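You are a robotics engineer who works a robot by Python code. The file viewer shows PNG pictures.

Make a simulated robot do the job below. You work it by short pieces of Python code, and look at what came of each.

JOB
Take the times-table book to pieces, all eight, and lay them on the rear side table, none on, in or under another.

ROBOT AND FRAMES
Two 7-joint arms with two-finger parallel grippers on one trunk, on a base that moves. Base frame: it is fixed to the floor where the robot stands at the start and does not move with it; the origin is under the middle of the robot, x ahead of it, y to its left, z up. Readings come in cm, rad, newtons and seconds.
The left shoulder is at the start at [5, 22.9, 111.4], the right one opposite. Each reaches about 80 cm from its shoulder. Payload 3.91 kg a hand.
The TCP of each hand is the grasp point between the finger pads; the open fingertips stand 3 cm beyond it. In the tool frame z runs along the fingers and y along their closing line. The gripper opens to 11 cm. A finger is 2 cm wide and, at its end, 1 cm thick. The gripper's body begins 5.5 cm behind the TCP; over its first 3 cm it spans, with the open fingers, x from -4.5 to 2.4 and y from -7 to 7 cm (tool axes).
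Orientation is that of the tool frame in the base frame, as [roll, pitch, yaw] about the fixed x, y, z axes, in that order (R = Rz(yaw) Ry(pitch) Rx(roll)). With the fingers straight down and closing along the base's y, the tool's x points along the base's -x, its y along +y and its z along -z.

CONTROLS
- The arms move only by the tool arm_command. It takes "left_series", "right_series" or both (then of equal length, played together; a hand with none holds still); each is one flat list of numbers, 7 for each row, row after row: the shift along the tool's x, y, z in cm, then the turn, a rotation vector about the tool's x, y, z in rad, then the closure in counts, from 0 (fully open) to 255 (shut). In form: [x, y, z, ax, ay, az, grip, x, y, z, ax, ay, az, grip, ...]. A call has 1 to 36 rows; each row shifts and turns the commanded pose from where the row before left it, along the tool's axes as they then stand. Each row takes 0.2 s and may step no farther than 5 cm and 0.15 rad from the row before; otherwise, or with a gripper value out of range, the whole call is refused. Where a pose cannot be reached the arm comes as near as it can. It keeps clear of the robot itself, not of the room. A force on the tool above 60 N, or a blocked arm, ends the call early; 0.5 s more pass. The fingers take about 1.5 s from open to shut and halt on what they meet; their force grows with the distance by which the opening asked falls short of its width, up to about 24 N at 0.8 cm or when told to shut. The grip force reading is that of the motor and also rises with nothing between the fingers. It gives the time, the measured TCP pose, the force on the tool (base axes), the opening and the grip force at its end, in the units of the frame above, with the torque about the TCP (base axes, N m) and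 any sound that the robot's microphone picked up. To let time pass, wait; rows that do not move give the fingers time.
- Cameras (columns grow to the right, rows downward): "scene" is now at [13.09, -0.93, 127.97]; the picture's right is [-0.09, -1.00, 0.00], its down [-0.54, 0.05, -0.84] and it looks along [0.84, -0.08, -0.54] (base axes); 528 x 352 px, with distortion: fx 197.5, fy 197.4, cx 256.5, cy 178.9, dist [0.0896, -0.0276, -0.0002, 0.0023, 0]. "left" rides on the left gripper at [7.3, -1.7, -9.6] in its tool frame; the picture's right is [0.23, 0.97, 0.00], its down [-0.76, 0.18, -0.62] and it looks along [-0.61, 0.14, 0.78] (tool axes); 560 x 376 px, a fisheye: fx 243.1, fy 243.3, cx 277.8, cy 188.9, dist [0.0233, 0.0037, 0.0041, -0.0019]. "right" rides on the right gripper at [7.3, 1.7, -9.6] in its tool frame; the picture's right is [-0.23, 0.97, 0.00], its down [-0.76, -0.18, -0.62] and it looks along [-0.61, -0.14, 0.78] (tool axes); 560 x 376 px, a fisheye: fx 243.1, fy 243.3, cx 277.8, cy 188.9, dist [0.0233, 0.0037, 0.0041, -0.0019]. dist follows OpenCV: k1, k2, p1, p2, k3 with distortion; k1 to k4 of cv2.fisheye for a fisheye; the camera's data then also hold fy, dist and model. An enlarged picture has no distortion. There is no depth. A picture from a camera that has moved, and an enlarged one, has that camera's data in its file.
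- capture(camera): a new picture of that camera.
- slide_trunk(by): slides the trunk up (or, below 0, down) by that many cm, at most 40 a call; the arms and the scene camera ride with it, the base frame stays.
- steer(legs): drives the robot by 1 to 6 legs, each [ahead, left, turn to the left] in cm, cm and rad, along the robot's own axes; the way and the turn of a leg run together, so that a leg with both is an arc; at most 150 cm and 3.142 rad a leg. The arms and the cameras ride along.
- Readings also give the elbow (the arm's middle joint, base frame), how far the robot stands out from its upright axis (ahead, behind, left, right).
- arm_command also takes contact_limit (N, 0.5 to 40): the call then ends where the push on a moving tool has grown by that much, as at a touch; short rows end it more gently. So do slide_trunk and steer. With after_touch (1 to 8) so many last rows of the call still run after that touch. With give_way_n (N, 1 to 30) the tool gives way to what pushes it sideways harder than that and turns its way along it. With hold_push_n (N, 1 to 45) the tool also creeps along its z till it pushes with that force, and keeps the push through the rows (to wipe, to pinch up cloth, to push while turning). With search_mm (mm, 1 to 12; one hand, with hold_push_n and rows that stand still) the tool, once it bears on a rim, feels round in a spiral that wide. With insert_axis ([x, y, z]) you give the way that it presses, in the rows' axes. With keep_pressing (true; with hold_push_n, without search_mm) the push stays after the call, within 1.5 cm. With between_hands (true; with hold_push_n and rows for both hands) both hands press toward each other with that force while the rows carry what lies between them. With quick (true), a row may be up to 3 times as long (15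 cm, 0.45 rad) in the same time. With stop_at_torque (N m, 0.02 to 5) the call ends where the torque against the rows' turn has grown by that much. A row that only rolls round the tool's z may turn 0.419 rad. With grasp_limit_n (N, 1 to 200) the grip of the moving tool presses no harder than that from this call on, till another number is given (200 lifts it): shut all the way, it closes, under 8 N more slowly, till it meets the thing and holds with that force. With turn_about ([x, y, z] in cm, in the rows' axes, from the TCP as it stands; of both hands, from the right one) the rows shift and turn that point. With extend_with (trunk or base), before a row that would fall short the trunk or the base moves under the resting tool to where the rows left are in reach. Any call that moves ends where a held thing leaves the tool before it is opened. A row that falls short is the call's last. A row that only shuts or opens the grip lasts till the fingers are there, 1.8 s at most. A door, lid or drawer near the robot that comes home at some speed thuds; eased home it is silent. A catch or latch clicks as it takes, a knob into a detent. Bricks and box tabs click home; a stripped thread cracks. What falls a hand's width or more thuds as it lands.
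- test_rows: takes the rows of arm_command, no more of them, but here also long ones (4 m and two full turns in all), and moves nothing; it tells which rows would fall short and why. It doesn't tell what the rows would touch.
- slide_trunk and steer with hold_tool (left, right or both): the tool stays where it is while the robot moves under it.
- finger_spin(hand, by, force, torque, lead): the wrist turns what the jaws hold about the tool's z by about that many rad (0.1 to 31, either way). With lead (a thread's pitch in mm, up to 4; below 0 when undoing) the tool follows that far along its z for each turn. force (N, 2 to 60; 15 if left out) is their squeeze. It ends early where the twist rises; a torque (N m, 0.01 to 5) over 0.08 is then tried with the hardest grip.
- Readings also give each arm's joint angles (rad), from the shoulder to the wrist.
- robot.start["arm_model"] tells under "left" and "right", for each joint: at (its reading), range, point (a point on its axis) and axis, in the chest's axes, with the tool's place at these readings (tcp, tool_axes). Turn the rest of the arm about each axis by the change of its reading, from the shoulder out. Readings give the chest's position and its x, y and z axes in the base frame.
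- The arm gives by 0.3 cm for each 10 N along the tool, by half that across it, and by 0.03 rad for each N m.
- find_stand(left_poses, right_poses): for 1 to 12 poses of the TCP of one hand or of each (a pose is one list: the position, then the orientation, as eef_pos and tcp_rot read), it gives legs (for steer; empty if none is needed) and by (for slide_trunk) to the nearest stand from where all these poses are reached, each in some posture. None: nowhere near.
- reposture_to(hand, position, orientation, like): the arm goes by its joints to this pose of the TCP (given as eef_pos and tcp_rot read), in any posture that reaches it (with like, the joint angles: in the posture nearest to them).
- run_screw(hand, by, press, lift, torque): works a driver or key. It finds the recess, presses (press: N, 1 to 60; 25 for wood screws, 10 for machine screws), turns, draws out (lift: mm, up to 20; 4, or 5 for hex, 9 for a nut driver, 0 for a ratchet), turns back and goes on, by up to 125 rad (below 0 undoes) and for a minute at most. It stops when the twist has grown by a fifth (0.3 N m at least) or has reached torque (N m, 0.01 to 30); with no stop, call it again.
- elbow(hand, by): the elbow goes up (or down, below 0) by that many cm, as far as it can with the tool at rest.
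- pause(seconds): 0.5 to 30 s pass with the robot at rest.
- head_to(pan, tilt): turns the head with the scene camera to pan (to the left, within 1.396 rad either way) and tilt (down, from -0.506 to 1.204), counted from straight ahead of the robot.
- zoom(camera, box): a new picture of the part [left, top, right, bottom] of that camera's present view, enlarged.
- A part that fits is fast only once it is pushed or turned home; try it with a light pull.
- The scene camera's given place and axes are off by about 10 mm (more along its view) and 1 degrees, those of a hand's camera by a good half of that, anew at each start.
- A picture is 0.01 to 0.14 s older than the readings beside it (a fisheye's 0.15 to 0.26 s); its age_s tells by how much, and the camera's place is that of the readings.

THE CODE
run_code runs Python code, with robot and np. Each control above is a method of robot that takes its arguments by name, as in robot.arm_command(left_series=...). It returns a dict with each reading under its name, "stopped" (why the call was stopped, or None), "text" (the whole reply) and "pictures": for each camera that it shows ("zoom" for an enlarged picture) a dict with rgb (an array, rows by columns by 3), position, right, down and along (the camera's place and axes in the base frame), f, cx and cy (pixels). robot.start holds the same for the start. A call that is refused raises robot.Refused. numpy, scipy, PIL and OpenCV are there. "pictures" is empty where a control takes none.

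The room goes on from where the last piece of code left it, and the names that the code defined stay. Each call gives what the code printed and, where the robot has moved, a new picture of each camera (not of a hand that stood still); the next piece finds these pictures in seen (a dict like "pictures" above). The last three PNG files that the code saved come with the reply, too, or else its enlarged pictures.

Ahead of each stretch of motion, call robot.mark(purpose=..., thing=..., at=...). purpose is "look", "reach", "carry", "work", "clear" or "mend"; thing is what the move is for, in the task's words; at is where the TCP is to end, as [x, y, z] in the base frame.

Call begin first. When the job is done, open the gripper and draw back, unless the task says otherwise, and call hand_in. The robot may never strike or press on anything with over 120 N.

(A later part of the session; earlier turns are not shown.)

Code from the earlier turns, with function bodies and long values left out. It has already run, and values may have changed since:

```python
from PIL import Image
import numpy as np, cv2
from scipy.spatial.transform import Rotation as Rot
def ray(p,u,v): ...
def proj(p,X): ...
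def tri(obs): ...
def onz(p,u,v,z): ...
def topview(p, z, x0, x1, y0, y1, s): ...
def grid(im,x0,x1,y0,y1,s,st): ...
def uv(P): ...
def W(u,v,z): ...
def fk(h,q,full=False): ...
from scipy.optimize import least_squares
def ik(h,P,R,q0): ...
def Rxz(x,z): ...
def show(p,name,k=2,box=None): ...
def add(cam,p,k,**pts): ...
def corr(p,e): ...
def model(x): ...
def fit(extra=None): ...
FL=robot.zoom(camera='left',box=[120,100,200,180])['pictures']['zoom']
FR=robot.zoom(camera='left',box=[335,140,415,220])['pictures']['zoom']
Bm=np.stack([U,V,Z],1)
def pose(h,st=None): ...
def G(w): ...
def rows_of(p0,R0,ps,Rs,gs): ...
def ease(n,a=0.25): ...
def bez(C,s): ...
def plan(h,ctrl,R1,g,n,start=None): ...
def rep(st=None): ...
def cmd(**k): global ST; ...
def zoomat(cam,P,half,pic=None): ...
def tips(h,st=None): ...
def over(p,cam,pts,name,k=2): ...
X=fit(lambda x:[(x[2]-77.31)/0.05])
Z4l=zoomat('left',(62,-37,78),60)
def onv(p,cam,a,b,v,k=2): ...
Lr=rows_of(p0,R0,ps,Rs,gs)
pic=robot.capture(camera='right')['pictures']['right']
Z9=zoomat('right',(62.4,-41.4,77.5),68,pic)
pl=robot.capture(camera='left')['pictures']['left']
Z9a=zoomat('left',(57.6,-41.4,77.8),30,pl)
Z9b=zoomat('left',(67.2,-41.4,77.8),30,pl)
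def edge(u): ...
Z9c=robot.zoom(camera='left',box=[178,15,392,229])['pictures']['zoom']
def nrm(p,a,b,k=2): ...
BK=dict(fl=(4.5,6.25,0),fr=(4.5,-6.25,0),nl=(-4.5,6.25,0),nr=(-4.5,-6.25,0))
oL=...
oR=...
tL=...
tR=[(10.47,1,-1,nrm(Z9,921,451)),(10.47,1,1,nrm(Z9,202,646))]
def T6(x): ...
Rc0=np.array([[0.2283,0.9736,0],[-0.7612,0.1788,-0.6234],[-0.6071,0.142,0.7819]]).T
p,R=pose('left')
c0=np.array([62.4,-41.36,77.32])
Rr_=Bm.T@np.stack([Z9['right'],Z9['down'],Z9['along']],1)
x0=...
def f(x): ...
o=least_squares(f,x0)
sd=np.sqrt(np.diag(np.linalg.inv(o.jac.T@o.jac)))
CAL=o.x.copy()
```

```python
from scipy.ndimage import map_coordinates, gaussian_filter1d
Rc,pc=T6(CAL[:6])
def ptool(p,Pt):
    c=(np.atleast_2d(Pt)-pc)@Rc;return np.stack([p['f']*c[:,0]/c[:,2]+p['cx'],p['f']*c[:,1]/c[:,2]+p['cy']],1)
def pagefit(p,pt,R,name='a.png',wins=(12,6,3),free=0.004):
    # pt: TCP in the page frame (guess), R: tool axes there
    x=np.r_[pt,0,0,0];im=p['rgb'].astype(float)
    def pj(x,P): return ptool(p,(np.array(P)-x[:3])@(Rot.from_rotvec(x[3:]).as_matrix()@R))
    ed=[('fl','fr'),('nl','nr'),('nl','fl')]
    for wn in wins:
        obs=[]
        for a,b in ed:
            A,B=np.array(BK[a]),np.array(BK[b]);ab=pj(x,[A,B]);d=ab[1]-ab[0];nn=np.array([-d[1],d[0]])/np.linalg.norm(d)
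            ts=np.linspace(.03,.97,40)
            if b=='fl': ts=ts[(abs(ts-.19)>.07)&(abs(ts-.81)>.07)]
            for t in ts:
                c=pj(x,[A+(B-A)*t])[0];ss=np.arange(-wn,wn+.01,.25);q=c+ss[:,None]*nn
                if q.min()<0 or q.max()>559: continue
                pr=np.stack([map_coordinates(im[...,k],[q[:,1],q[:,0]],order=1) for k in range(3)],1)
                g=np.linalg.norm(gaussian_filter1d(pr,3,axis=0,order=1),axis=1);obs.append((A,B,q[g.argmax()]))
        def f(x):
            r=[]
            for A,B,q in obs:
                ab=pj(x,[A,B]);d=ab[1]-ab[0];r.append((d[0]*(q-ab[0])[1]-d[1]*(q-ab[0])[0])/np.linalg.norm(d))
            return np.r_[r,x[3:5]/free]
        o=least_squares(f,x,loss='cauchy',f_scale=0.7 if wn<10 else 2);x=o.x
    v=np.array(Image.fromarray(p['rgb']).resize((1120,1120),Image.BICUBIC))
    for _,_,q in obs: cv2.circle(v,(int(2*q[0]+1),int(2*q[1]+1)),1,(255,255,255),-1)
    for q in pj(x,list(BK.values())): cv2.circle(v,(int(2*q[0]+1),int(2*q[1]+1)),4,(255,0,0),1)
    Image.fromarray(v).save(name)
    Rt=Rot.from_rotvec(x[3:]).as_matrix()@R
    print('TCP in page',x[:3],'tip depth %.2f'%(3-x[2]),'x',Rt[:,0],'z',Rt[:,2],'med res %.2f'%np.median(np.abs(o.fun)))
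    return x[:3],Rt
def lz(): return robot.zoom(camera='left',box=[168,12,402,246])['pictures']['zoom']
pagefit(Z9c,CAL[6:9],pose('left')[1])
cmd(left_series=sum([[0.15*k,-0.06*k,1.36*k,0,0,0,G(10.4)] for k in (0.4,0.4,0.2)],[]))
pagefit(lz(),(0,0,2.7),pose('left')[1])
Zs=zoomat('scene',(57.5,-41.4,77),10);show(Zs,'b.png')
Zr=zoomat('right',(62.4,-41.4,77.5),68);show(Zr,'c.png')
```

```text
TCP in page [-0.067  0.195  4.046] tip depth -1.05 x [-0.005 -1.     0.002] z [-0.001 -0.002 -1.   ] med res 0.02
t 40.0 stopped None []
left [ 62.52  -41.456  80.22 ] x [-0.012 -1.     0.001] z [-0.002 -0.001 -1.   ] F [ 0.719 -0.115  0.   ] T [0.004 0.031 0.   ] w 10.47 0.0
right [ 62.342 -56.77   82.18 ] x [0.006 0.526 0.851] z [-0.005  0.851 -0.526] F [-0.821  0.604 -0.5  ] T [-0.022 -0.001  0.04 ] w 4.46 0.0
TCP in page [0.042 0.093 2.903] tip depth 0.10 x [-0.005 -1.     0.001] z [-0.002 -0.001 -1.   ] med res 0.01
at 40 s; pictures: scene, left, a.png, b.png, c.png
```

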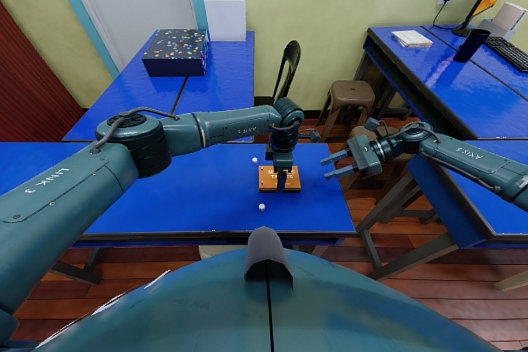

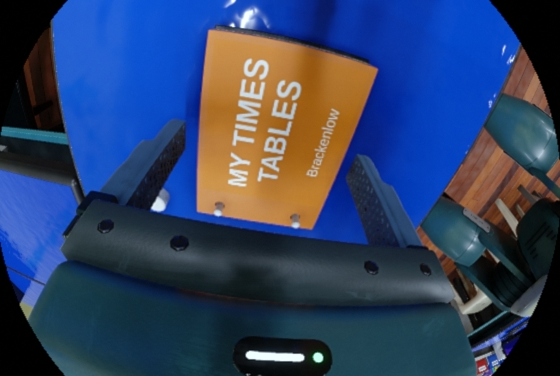

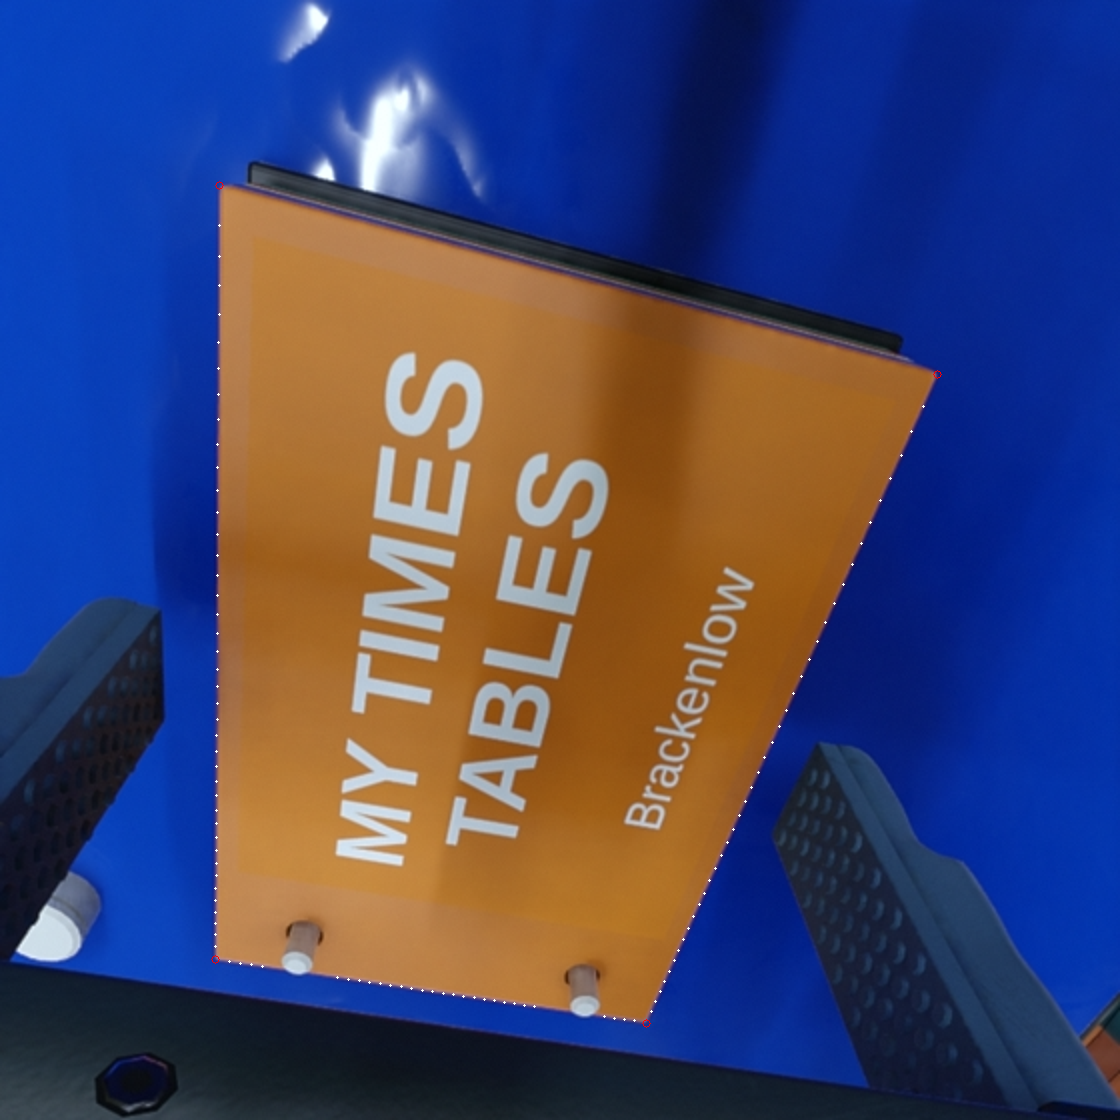

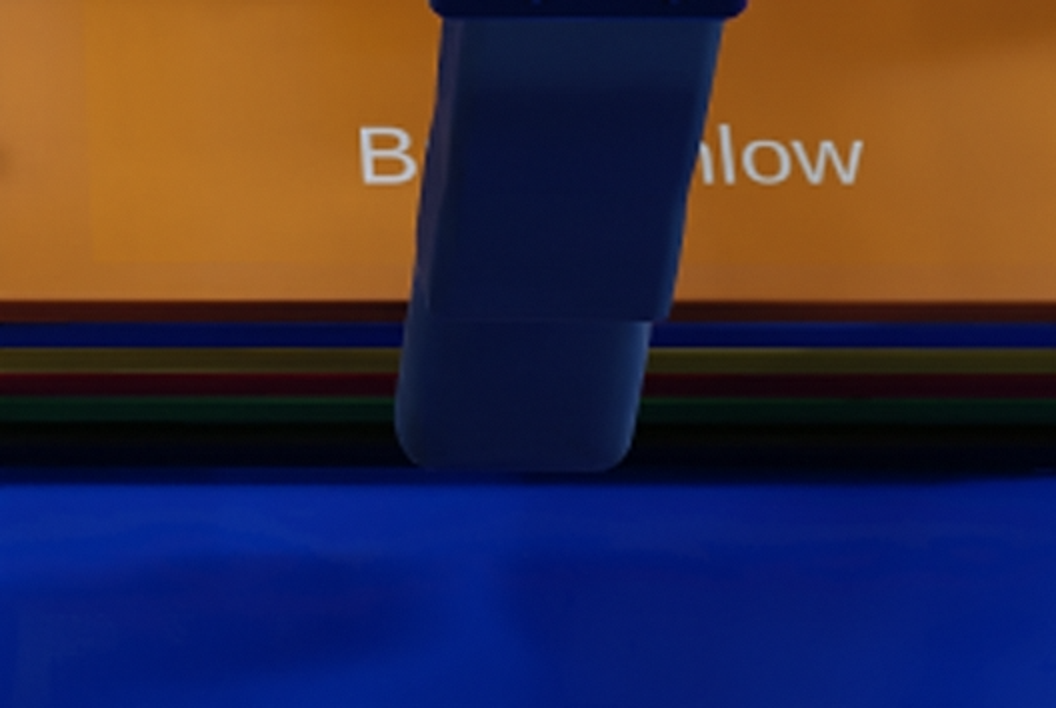

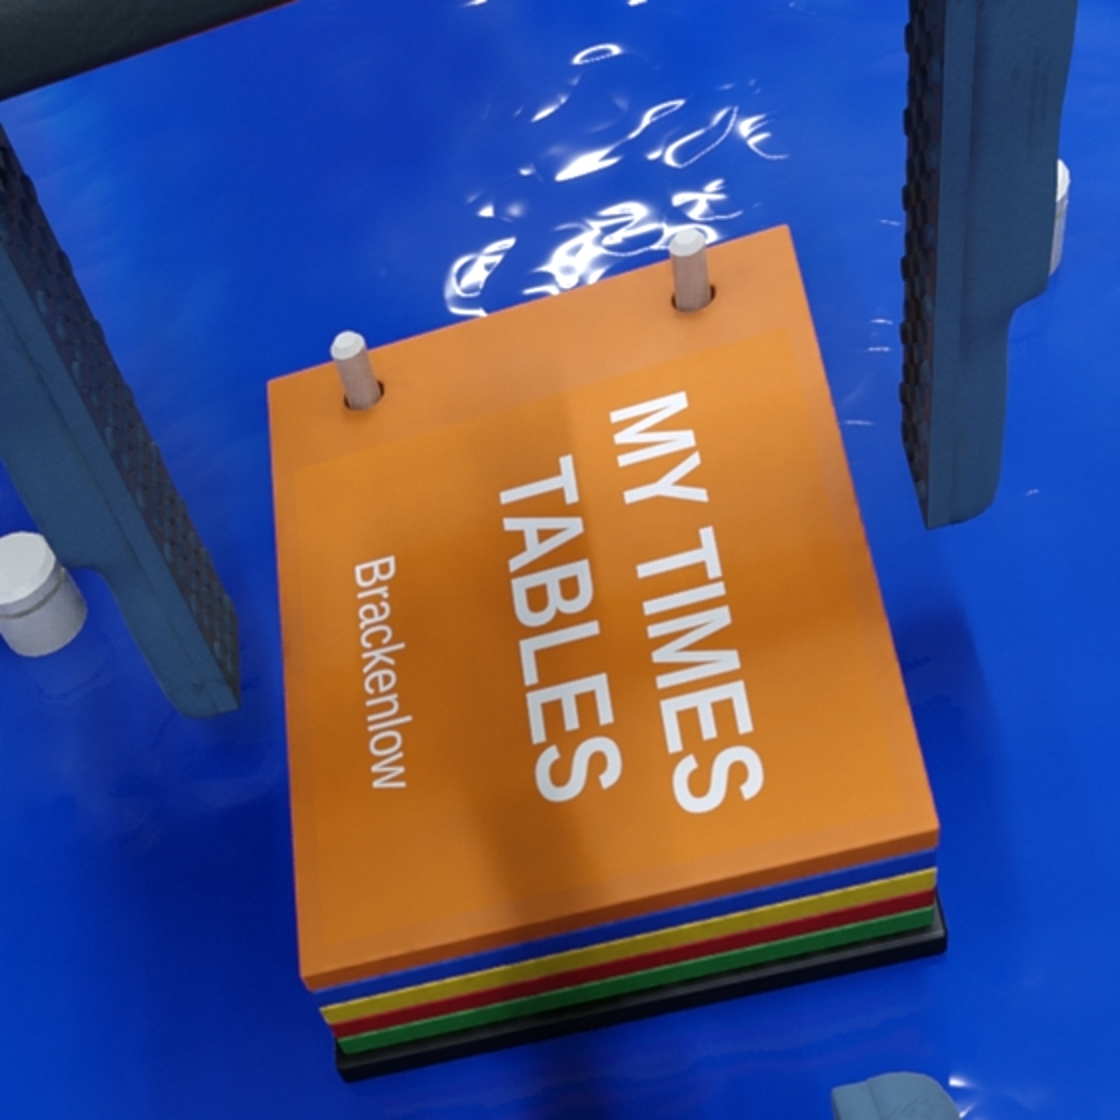

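```python
cmd(left_series=[0.03,0.03,0.19,0,0,0,G(10.4)])
pt,Rt=pagefit(lz(),(0,0,2.7),pose('left')[1])
if 0.23<3-pt[2]<0.35:
    cmd(left_series=[0,0,0,0,0,0,255])
    pt,Rt=pagefit(lz(),(0,0,2.7),pose('left')[1])
Zr=zoomat('right',(62.4,-41.4,77.5),68);show(Zr,'c.png')
```

```text
t 40.5 stopped None []
left [ 62.405 -41.513  79.95 ] x [-0.012 -1.     0.001] z [-0.002 -0.001 -1.   ] F [-0.235  0.441  0.1  ] T [0.013 0.027 0.   ] w 10.47 0.0
right [ 62.342 -56.77   82.18 ] x [0.006 0.526 0.851] z [-0.005  0.851 -0.526] F [ 0.483  0.326 -1.   ] T [ 0.005 -0.013 -0.03 ] w 4.46 0.2
TCP in page [0.016 0.09  2.658] tip depth 0.34 x [-0.005 -1.     0.001] z [-0.002 -0.001 -1.   ] med res 0.00
t 41.6 stopped None []
left [ 62.405 -41.513  79.94 ] x [-0.012 -1.     0.001] z [-0.002 -0.001 -1.   ] F [-0.526 -0.417 -0.2  ] T [ 0.009 -0.004 -0.01 ] w 8.9 23.8
right [ 62.342 -56.77   82.18 ] x [0.006 0.526 0.851] z [-0.005  0.851 -0.526] F [ 0.374 -0.616  0.7  ] T [-0.009  0.004 -0.03 ] w 4.46 0.0
TCP in page [-0.011 -0.035  2.537] tip depth 0.46 x [-0.002 -1.    -0.   ] z [-0.002  0.    -1.   ] med res 0.06
at 42 s; pictures: scene, left, a.png, c.png
```

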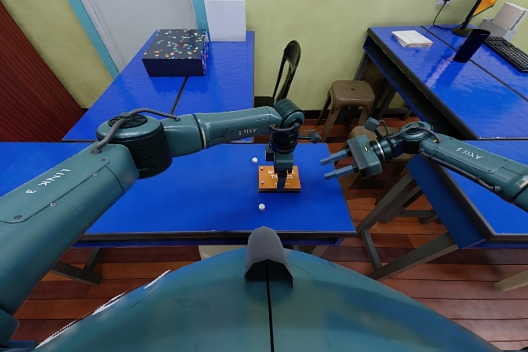

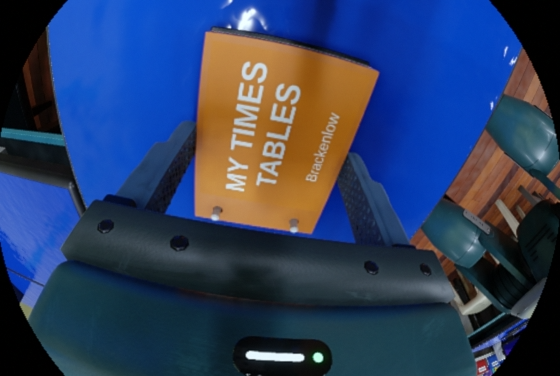

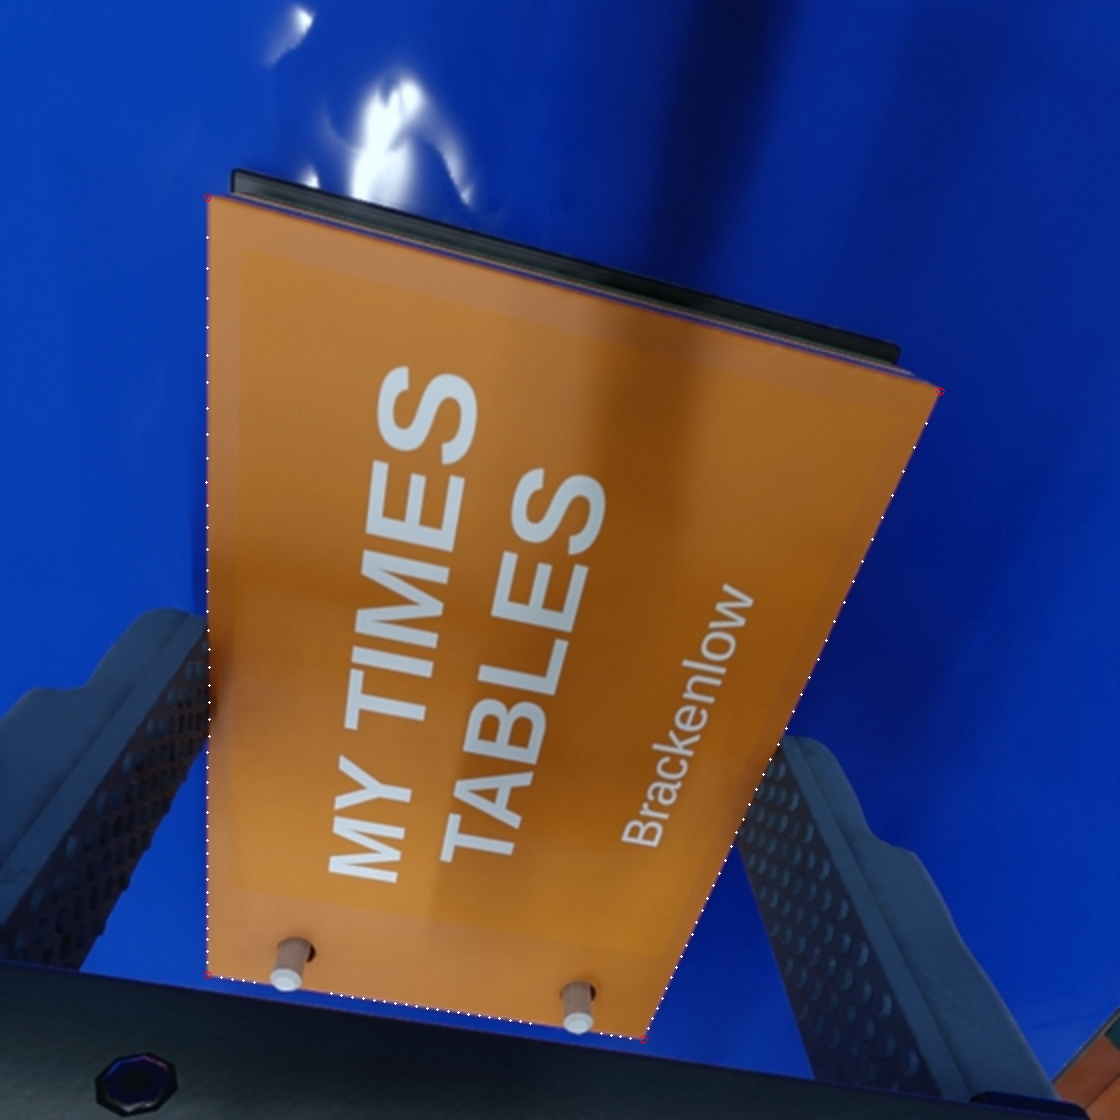

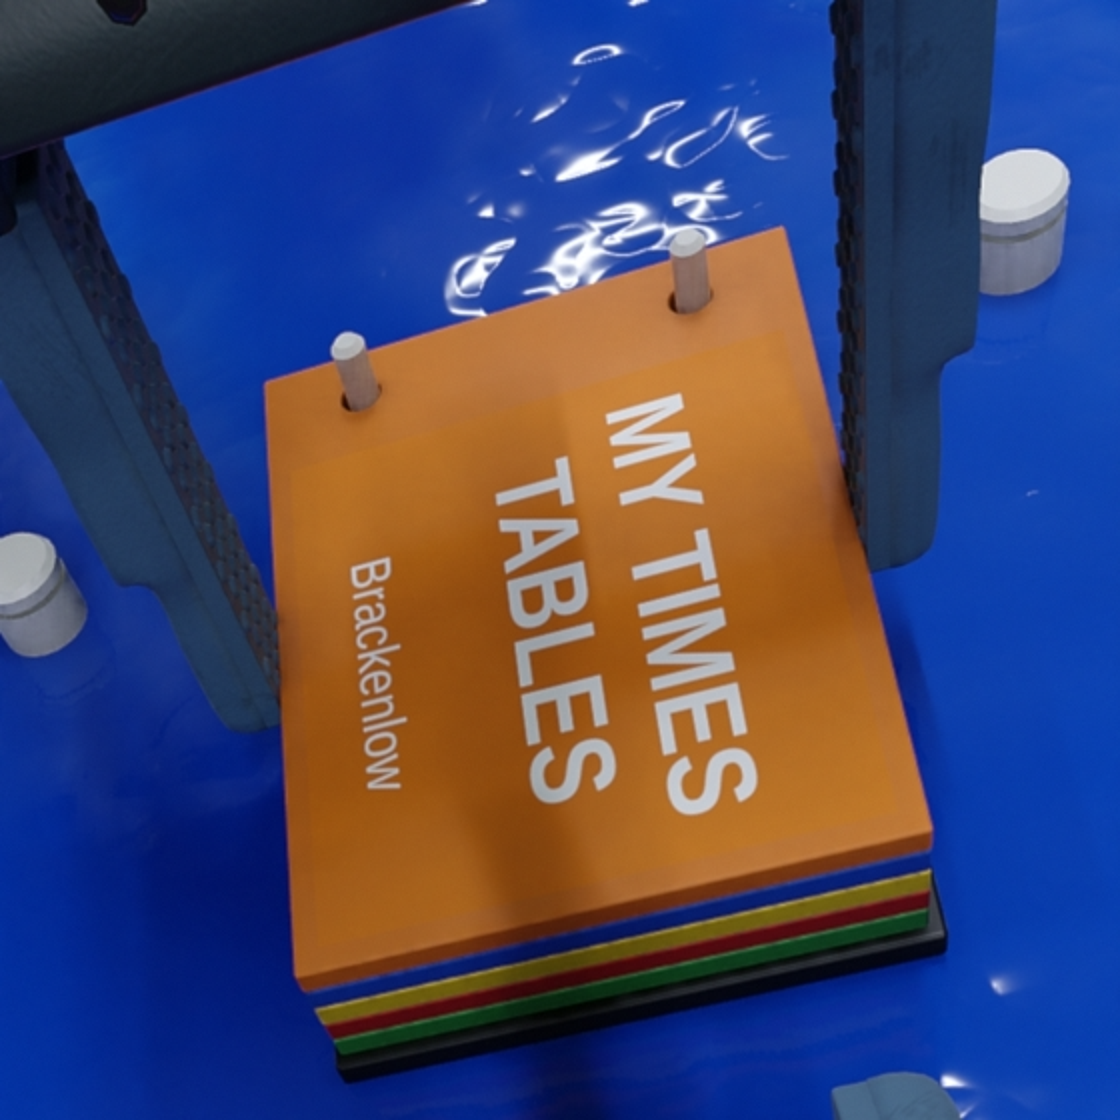

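```python
robot.mark(purpose="carry", thing="orange cover of the times-table book", at=list(W(69,6,78.1)))
cmd(left_series=sum([[0,0,-d,0,0,0,255] for d in (0.2,0.25,0.15)],[]))
Zr=zoomat('right',(62.4,-41.4,77.5),68);show(Zr,'c.png')
Zs=zoomat('scene',(60,-41.4,77),18);show(Zs,'b.png')
```

```text
t 42.5 stopped None []
left [ 62.572 -41.535  80.55 ] x [-0.012 -1.     0.001] z [-0.002 -0.001 -1.   ] F [-0.103  0.489 -1.6  ] T [0.022 0.001 0.01 ] w 8.9 24.3
right [ 62.351 -56.774  82.18 ] x [0.006 0.526 0.851] z [-0.007  0.851 -0.526] F [-0.187  0.308  0.8  ] T [-0.027 -0.01  -0.02 ] w 4.46 0.0
at 43 s; pictures: scene, left, c.png, b.png
```

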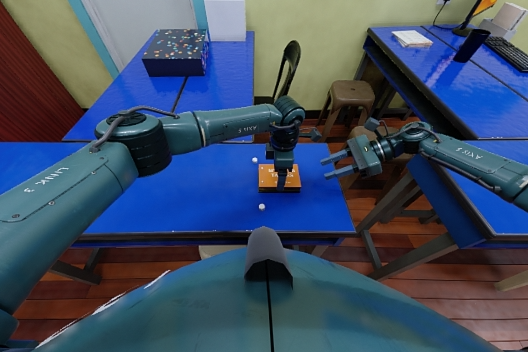

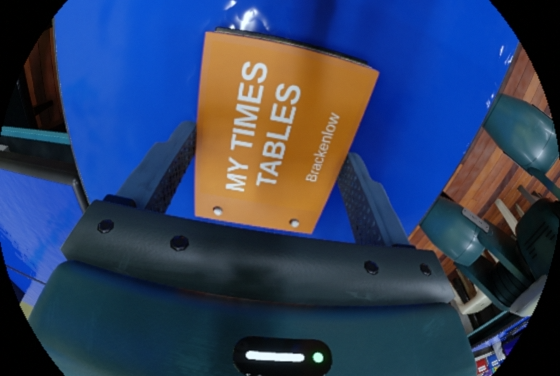

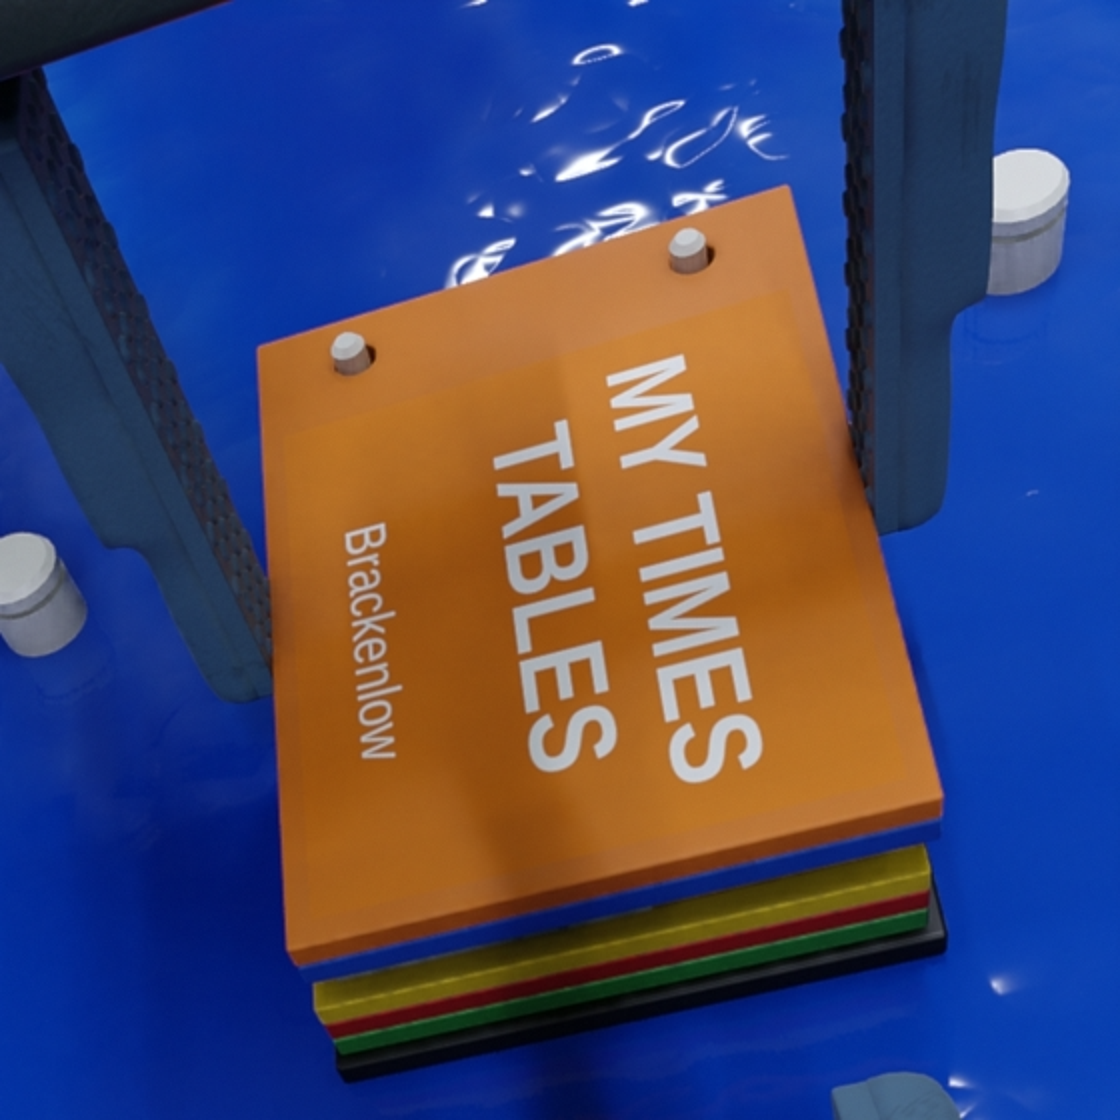

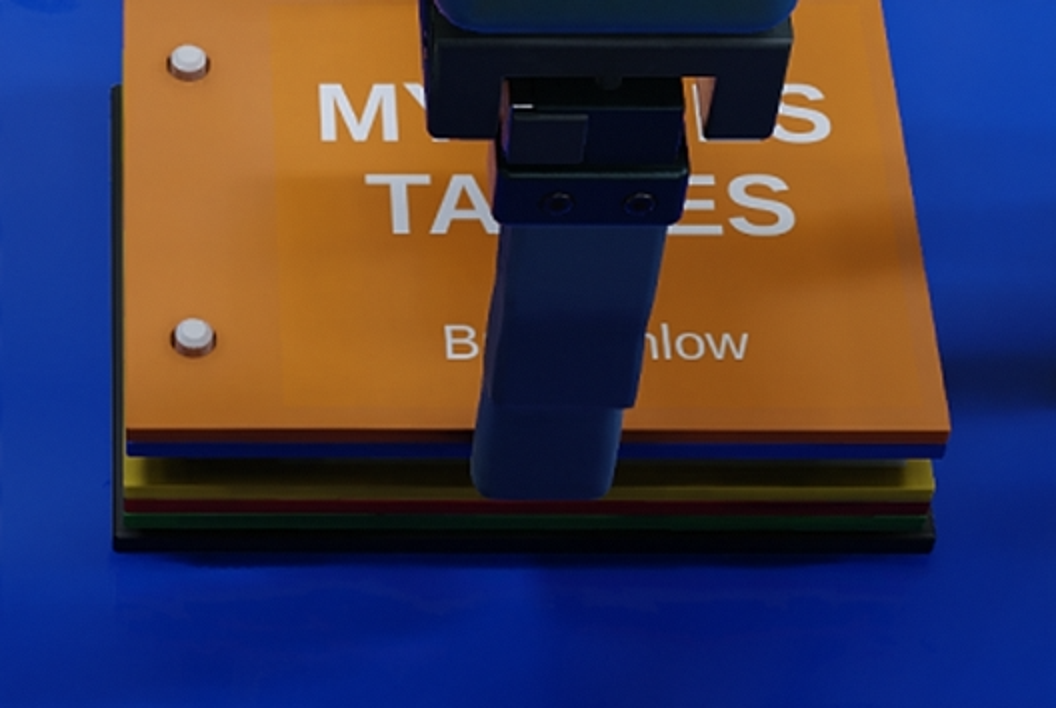

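```python
robot.mark(purpose="mend", thing="orange cover of the times-table book", at=list(W(62.45,-41.5,80.17)))
g=G(9.8)
cmd(left_series=[0,0,0.35,0,0,0,255, 0,0,0.21,0,0,0,255, 0,0,0,0,0,0,255, 0,0,0,0,0,0,g, 0,0,-0.18,0,0,0,g]+[0,0,0,0,0,0,g]*2)
pt,Rt=pagefit(lz(),(0,0,2.7),pose('left')[1])
if 0.17<3-pt[2]<0.31:
    cmd(left_series=[0,0,0,0,0,0,255])
    pt,Rt=pagefit(lz(),(0,0,2.7),pose('left')[1])
    robot.mark(purpose="carry", thing="orange cover of the times-table book", at=list(W(69,6,78.1)))
    cmd(left_series=sum([[0,0,-d,0,0,0,255] for d in (0.25,0.3,0.2)],[]))
Zr=zoomat('right',(62.4,-41.4,77.5),68);show(Zr,'a.png')
```

```text
t 44.2 stopped None []
left [ 62.382 -41.468  80.02 ] x [-0.012 -1.     0.001] z [-0.002 -0.001 -1.   ] F [-0.121 -0.495 -0.3  ] T [-0.021 -0.045  0.01 ] w 9.83 0.1
right [ 62.342 -56.77   82.18 ] x [0.006 0.526 0.851] z [-0.005  0.851 -0.526] F [0.834 0.604 0.2  ] T [-0.027 -0.01  -0.03 ] w 4.46 0.1
TCP in page [-0.02   0.011  2.693] tip depth 0.31 x [-0.002 -1.     0.   ] z [-0.002 -0.    -1.   ] med res 0.01
t 45.2 stopped None []
left [ 62.391 -41.473  80.02 ] x [-0.012 -1.     0.001] z [-0.002 -0.001 -1.   ] F [-0.048  0.133 -0.3  ] T [ 0.018  0.014 -0.01 ] w 8.92 23.9
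right [ 62.342 -56.77   82.18 ] x [0.006 0.526 0.851] z [-0.005  0.851 -0.526] F [-0.495  0.121 -0.4  ] T [-0.008 -0.018  0.03 ] w 4.46 0.1
TCP in page [-0.012  0.004  2.718] tip depth 0.28 x [-0.002 -1.     0.   ] z [-0.002 -0.    -1.   ] med res 0.01
t 46.1 stopped None []
left [ 62.631 -41.574  81.04 ] x [-0.012 -1.     0.001] z [-0.002 -0.001 -1.   ] F [-0.64  0.52 -0.2 ] T [ 0.01  -0.027  0.01 ] w 8.92 23.8
right [ 62.342 -56.77   82.18 ] x [0.006 0.525 0.851] z [-0.005  0.851 -0.525] F [ 0.284 -0.574 -0.4  ] T [0.008 0.018 0.   ] w 4.46 0.0
at 46 s; pictures: scene, left, a.png
```

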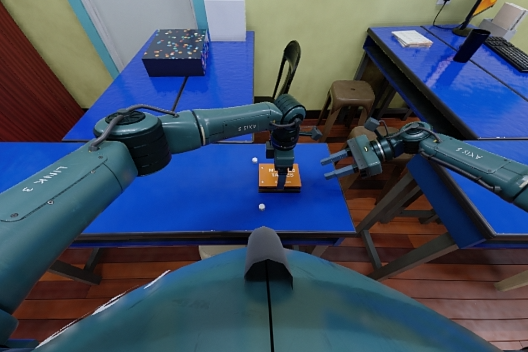

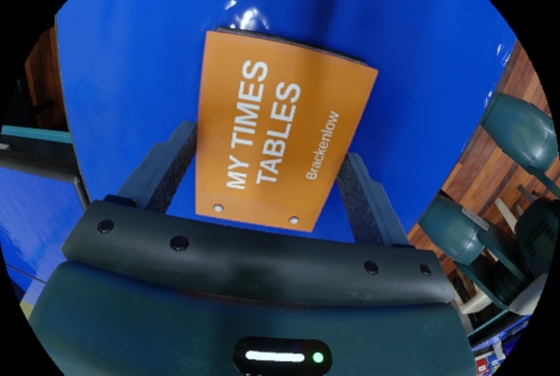

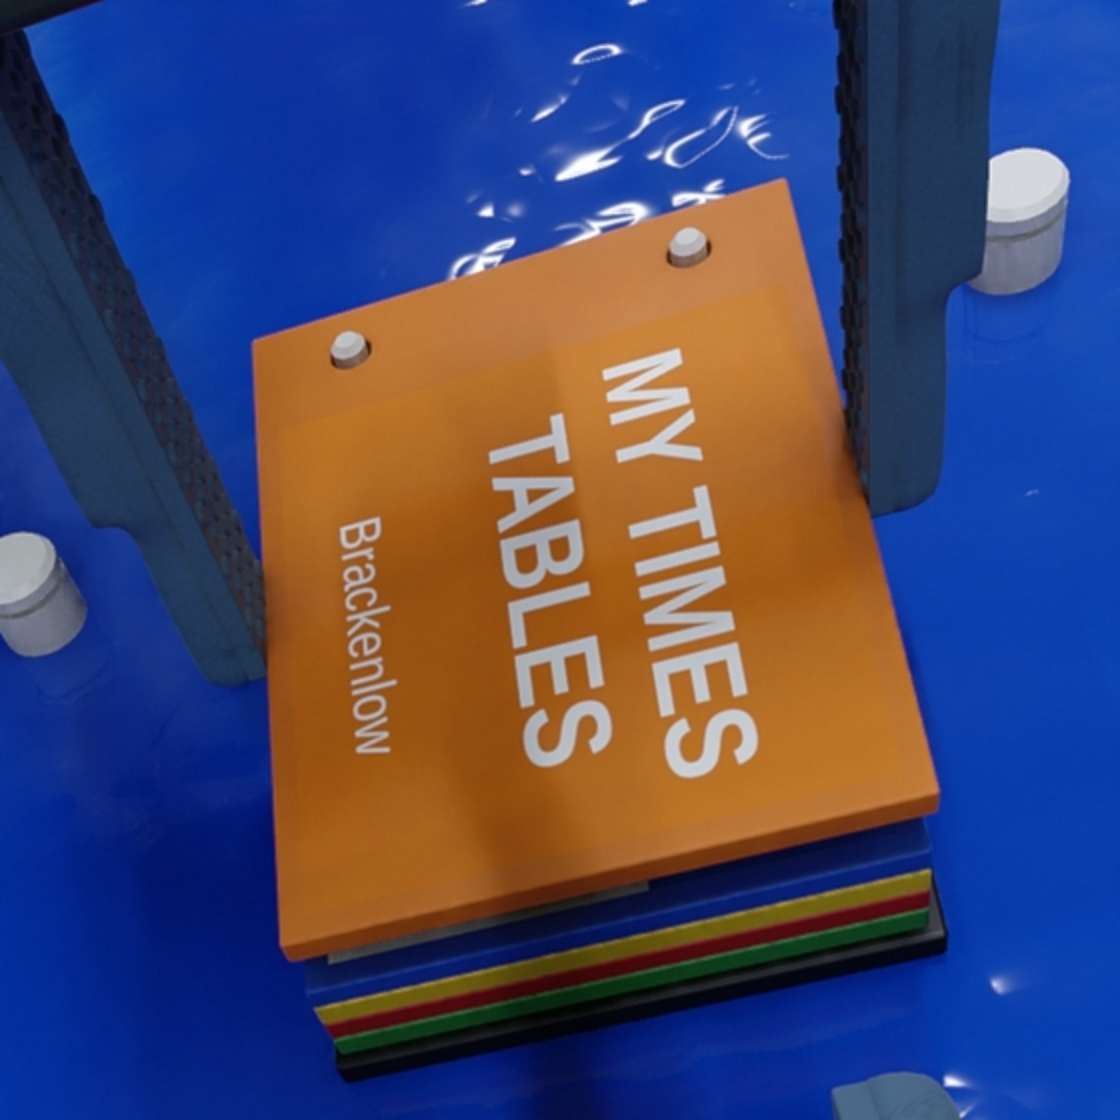

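```python
C0=np.array([62.42,-41.5,80.08]);RC=pose('left')[1].copy()
CP=C0+RC@[0,0,-0.75]
def timed(P,vmax,acc=35,v0=0.0):
    ds=np.linalg.norm(np.diff(P,axis=0),axis=1);v=np.array(vmax,float);v[0]=v0;v[-1]=0
    for i in range(1,len(v)): v[i]=min(v[i],np.sqrt(v[i-1]**2+2*acc*ds[i-1]))
    for i in range(len(v)-2,-1,-1): v[i]=min(v[i],np.sqrt(v[i+1]**2+2*acc*ds[i]))
    t=np.r_[0,np.cumsum(2*ds/np.maximum(v[1:]+v[:-1],1e-6)+1e-9)];n=int(np.ceil(t[-1]/0.2))
    tt=np.arange(1,n+1)/n*t[-1];return np.stack([np.interp(tt,t,P[:,i]) for i in range(3)],1)
def hop(p0,za,p1,zb,h0,h1,va=5,vb=2.5,vt=20):
    p1=np.array(p1,float);a=np.r_[p0[:2],za];b=np.r_[p1[:2],zb]
    s=np.linspace(0,1,30);P1=p0+(a-p0)*s[:,None];P3=b+(p1-b)*s[:,None]
    P2=bez([a,np.r_[a[:2],h0],np.r_[b[:2],h1],b],np.linspace(0,1,300))
    return timed(np.r_[P1,P2[1:-1],P3],[va]*30+[vt]*298+[vb]*30)
def go(ps,gs,still=0,**k):
    global CP
    ps=list(ps)+[ps[-1]]*still
    gs=[gs]*len(ps) if np.isscalar(gs) else list(gs)+[gs[-1]]*still
    r=cmd(left_series=rows_of(CP,RC,ps,[RC]*len(ps),gs),**k)
    CP=np.array(ps[-1]) if not r['stopped'] else pose('left')[0]
    if 'left_mean force' in r: print('mean',r['left_mean force'])
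    return r
ps=hop(CP,82.0,(58,7.5,78.05),78.7,86,86.5);print(ps)
print(robot.test_rows(left_series=rows_of(CP,RC,ps,[RC]*len(ps),[255]*len(ps)))['text'])
```

```text
[[ 62.421 -41.499  81.462]
 [ 62.396 -41.221  82.505]
 [ 62.208 -39.134  83.397]
 [ 61.889 -35.603  84.057]
 [ 61.536 -31.686  84.467]
 [ 61.181 -27.754  84.705]
 [ 60.826 -23.816  84.82 ]
 [ 60.47  -19.877  84.83 ]
 [ 60.115 -15.939  84.741]
 [ 59.76  -12.004  84.547]
 [ 59.406  -8.078  84.234]
 [ 59.053  -4.166  83.771]
 [ 58.702  -0.285  83.096]
 [ 58.36    3.514  82.062]
 [ 58.101   6.38   80.607]
 [ 58.005   7.448  79.123]
 [ 58.      7.5    78.455]
 [ 58.      7.5    78.05 ]]
every row is in reach
at 46 s; pictures: scene
```

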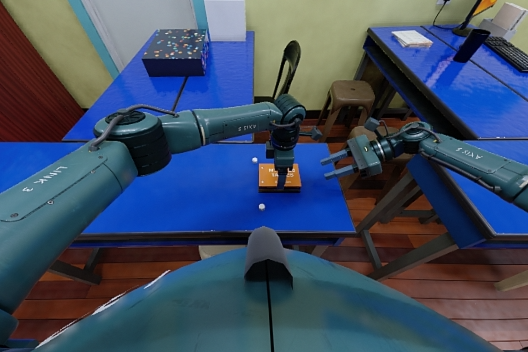

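```python
robot.mark(purpose="carry", thing="orange cover of the times-table book", at=list(W(58,7.5,78.05)))
go(hop(CP,82.5,(58,7.5,78.05),78.7,86,86.5),255,still=2)
pagefit(lz(),(0,0,2.7),RC)
Zs=zoomat('scene',(58,7.5,76),30)
```

```text
t 50.4 stopped None []
left [57.863  7.573 78.11 ] x [-0.012 -1.     0.001] z [ 0.001 -0.001 -1.   ] F [ 0.507 -0.568  2.   ] T [-0.031  0.004  0.04 ] w 8.92 23.7
right [ 62.347 -56.783  82.19 ] x [0.006 0.526 0.851] z [-0.005  0.851 -0.526] F [0.073 0.628 0.3  ] T [ 0.017  0.036 -0.02 ] w 4.46 0.1
mean [-0.04, -0.74, 1.18]
TCP in page [-0.011  0.002  2.72 ] tip depth 0.28 x [-0.002 -1.    -0.   ] z [-0.002  0.    -1.   ] med res 0.05
at 50 s; pictures: scene, left, a.png
```

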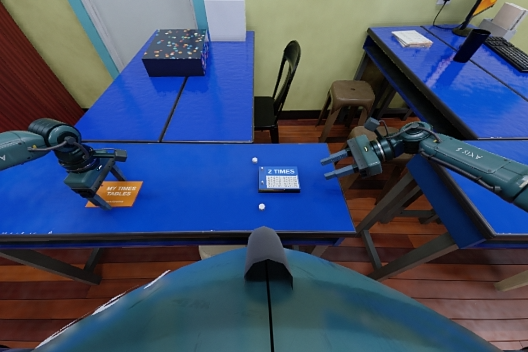

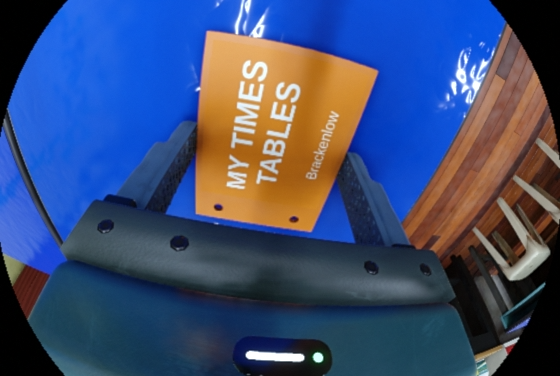

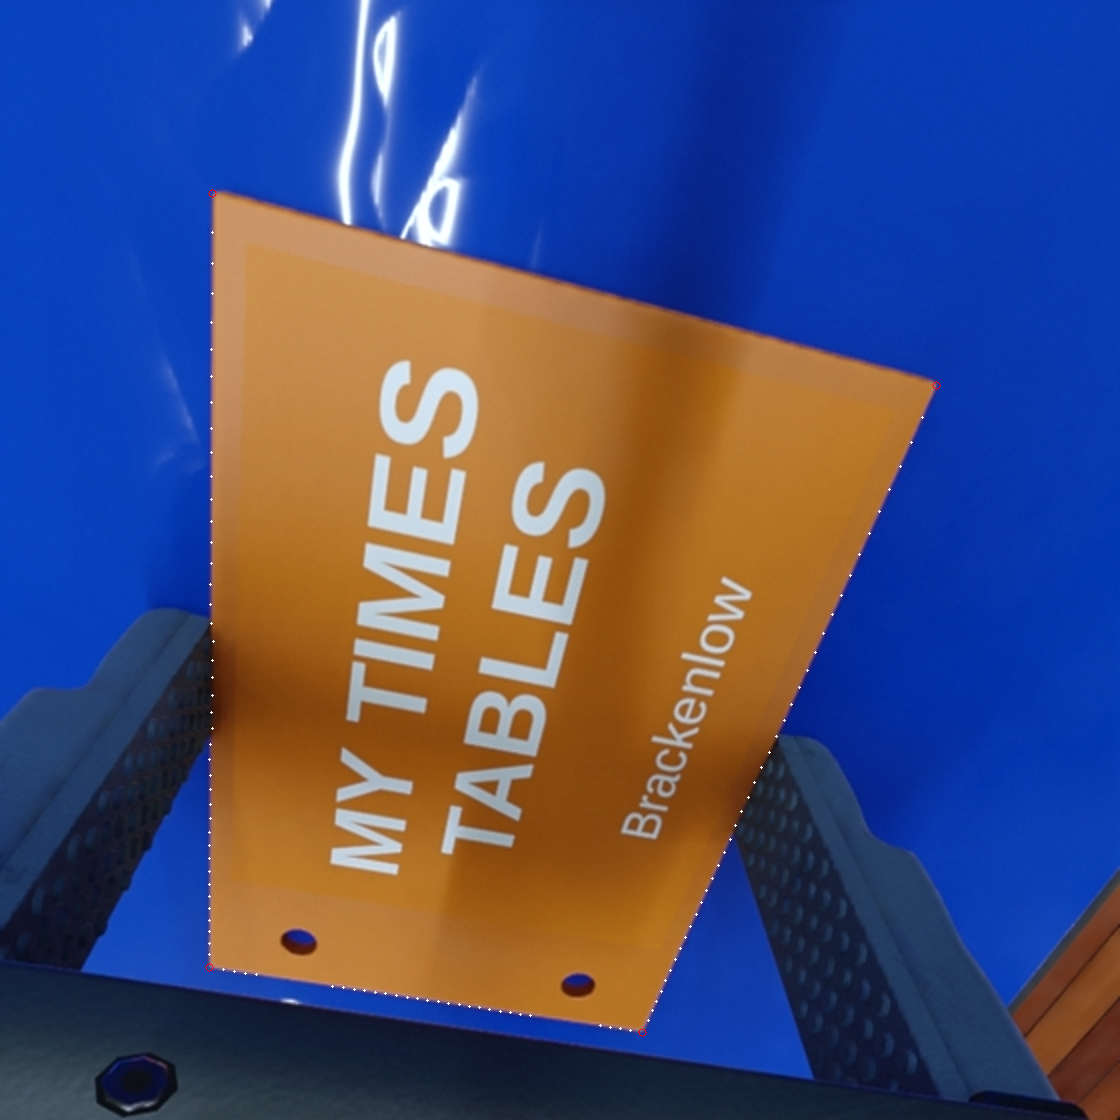

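```python
GO=G(10.2)
def fetch(prev,name,k):
    robot.mark(purpose="clear", thing=prev+" of the times-table book", at=list(W(*(CP+[0,0,1.5]))))
    go([CP],GO)
    tg=C0-[0,0,0.4*k]
    robot.mark(purpose="reach", thing=name+" of the times-table book", at=list(W(*tg)))
    go(hop(CP,79.2,tg,81.0,86,87,va=10,vb=5,vt=22),GO,still=2)
    return pagefit(lz(),(0,0,2.72),RC,wins=(8,4,3))
pt,Rt=fetch("orange cover","blue page",1)
Zr=zoomat('right',(62.4,-41.4,77.5),68);show(Zr,'c.png',1)
```

```text
t 51.0 stopped None []
left [57.948  7.566 78.06 ] x [-0.012 -1.     0.001] z [ 0.001 -0.001 -1.   ] F [-0.133 -0.048  1.2  ] T [0.021 0.045 0.03 ] w 10.19 0.0
right [ 62.342 -56.77   82.18 ] x [0.006 0.525 0.851] z [-0.005  0.851 -0.525] F [-0.374  0.616  0.2  ] T [-0.006  0.058 -0.01 ] w 4.46 0.1
mean [0.08, -0.06, 1.08]
t 55.0 stopped None []
left [ 62.607 -41.342  79.58 ] x [-0.013 -1.     0.001] z [-0.001 -0.001 -1.   ] F [-0.387 -0.592  0.6  ] T [-0.03  -0.041  0.04 ] w 10.2 0.0
right [ 62.342 -56.77   82.18 ] x [0.006 0.526 0.851] z [-0.005  0.851 -0.526] F [0.115 0.719 0.4  ] T [-0.014  0.018  0.01 ] w 4.46 0.0
mean [-0.36, -0.09, -0.06]
TCP in page [-0.012 -0.539  3.144] tip depth -0.14 x [-0.002 -1.     0.   ] z [-0.002 -0.    -1.   ] med res 0.02
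at 55 s; pictures: scene, left, a.png, c.png
```

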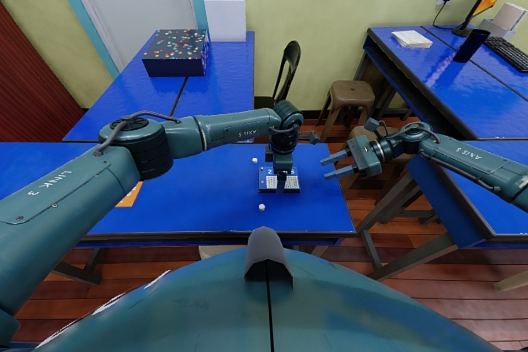

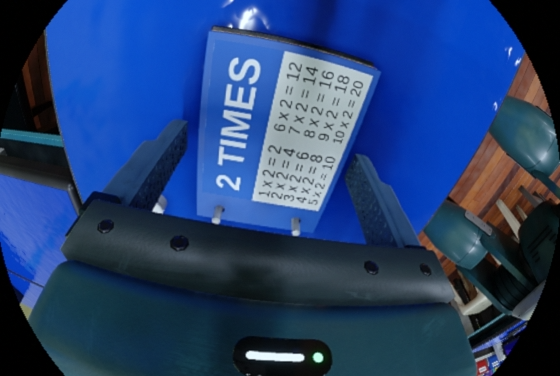

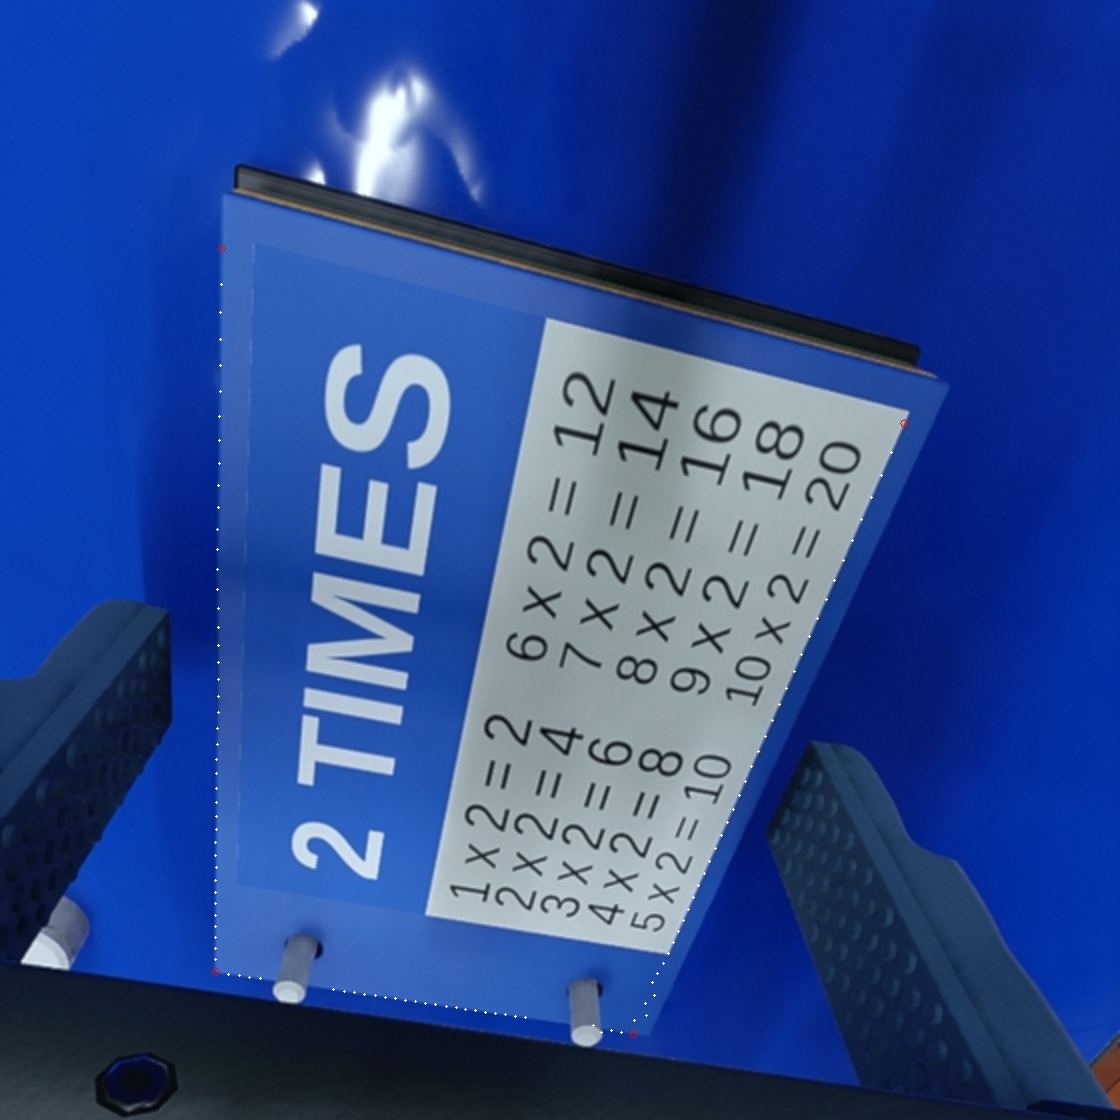

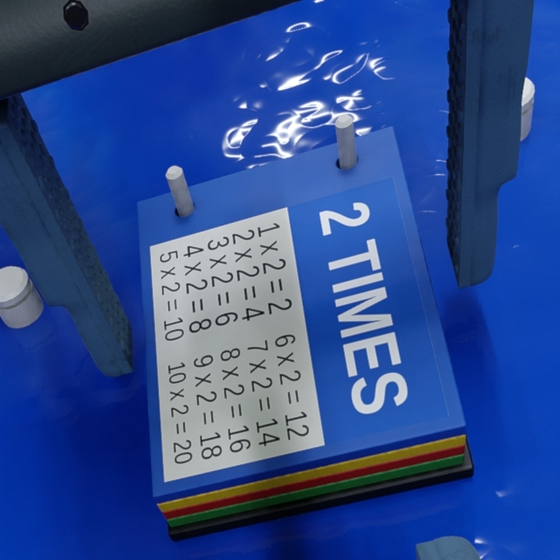

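```python
def pf(p=None):
    p=p or lz();old=dict(BK)
    BK['nl']=(-4.2,6.25,0);BK['nr']=(-4.2,-6.25,0)
    try: pt,Rt=pagefit(p,(0,0,2.72),Rxz((-0.002,-1,0),(-0.002,0,-1)),wins=(9,4))
    finally: BK.update(old)
    return pagefit(p,pt,Rt,wins=(2,1.5))
pt,Rt=pf()
```

```text
TCP in page [ 0.101 -0.076  2.707] tip depth 0.29 x [-0.002 -1.     0.   ] z [-0.002  0.    -1.   ] med res 0.02
TCP in page [0.121 0.007 2.632] tip depth 0.37 x [-0.002 -1.     0.   ] z [-0.002 -0.    -1.   ] med res 0.03
at 55 s; pictures: a.png
```

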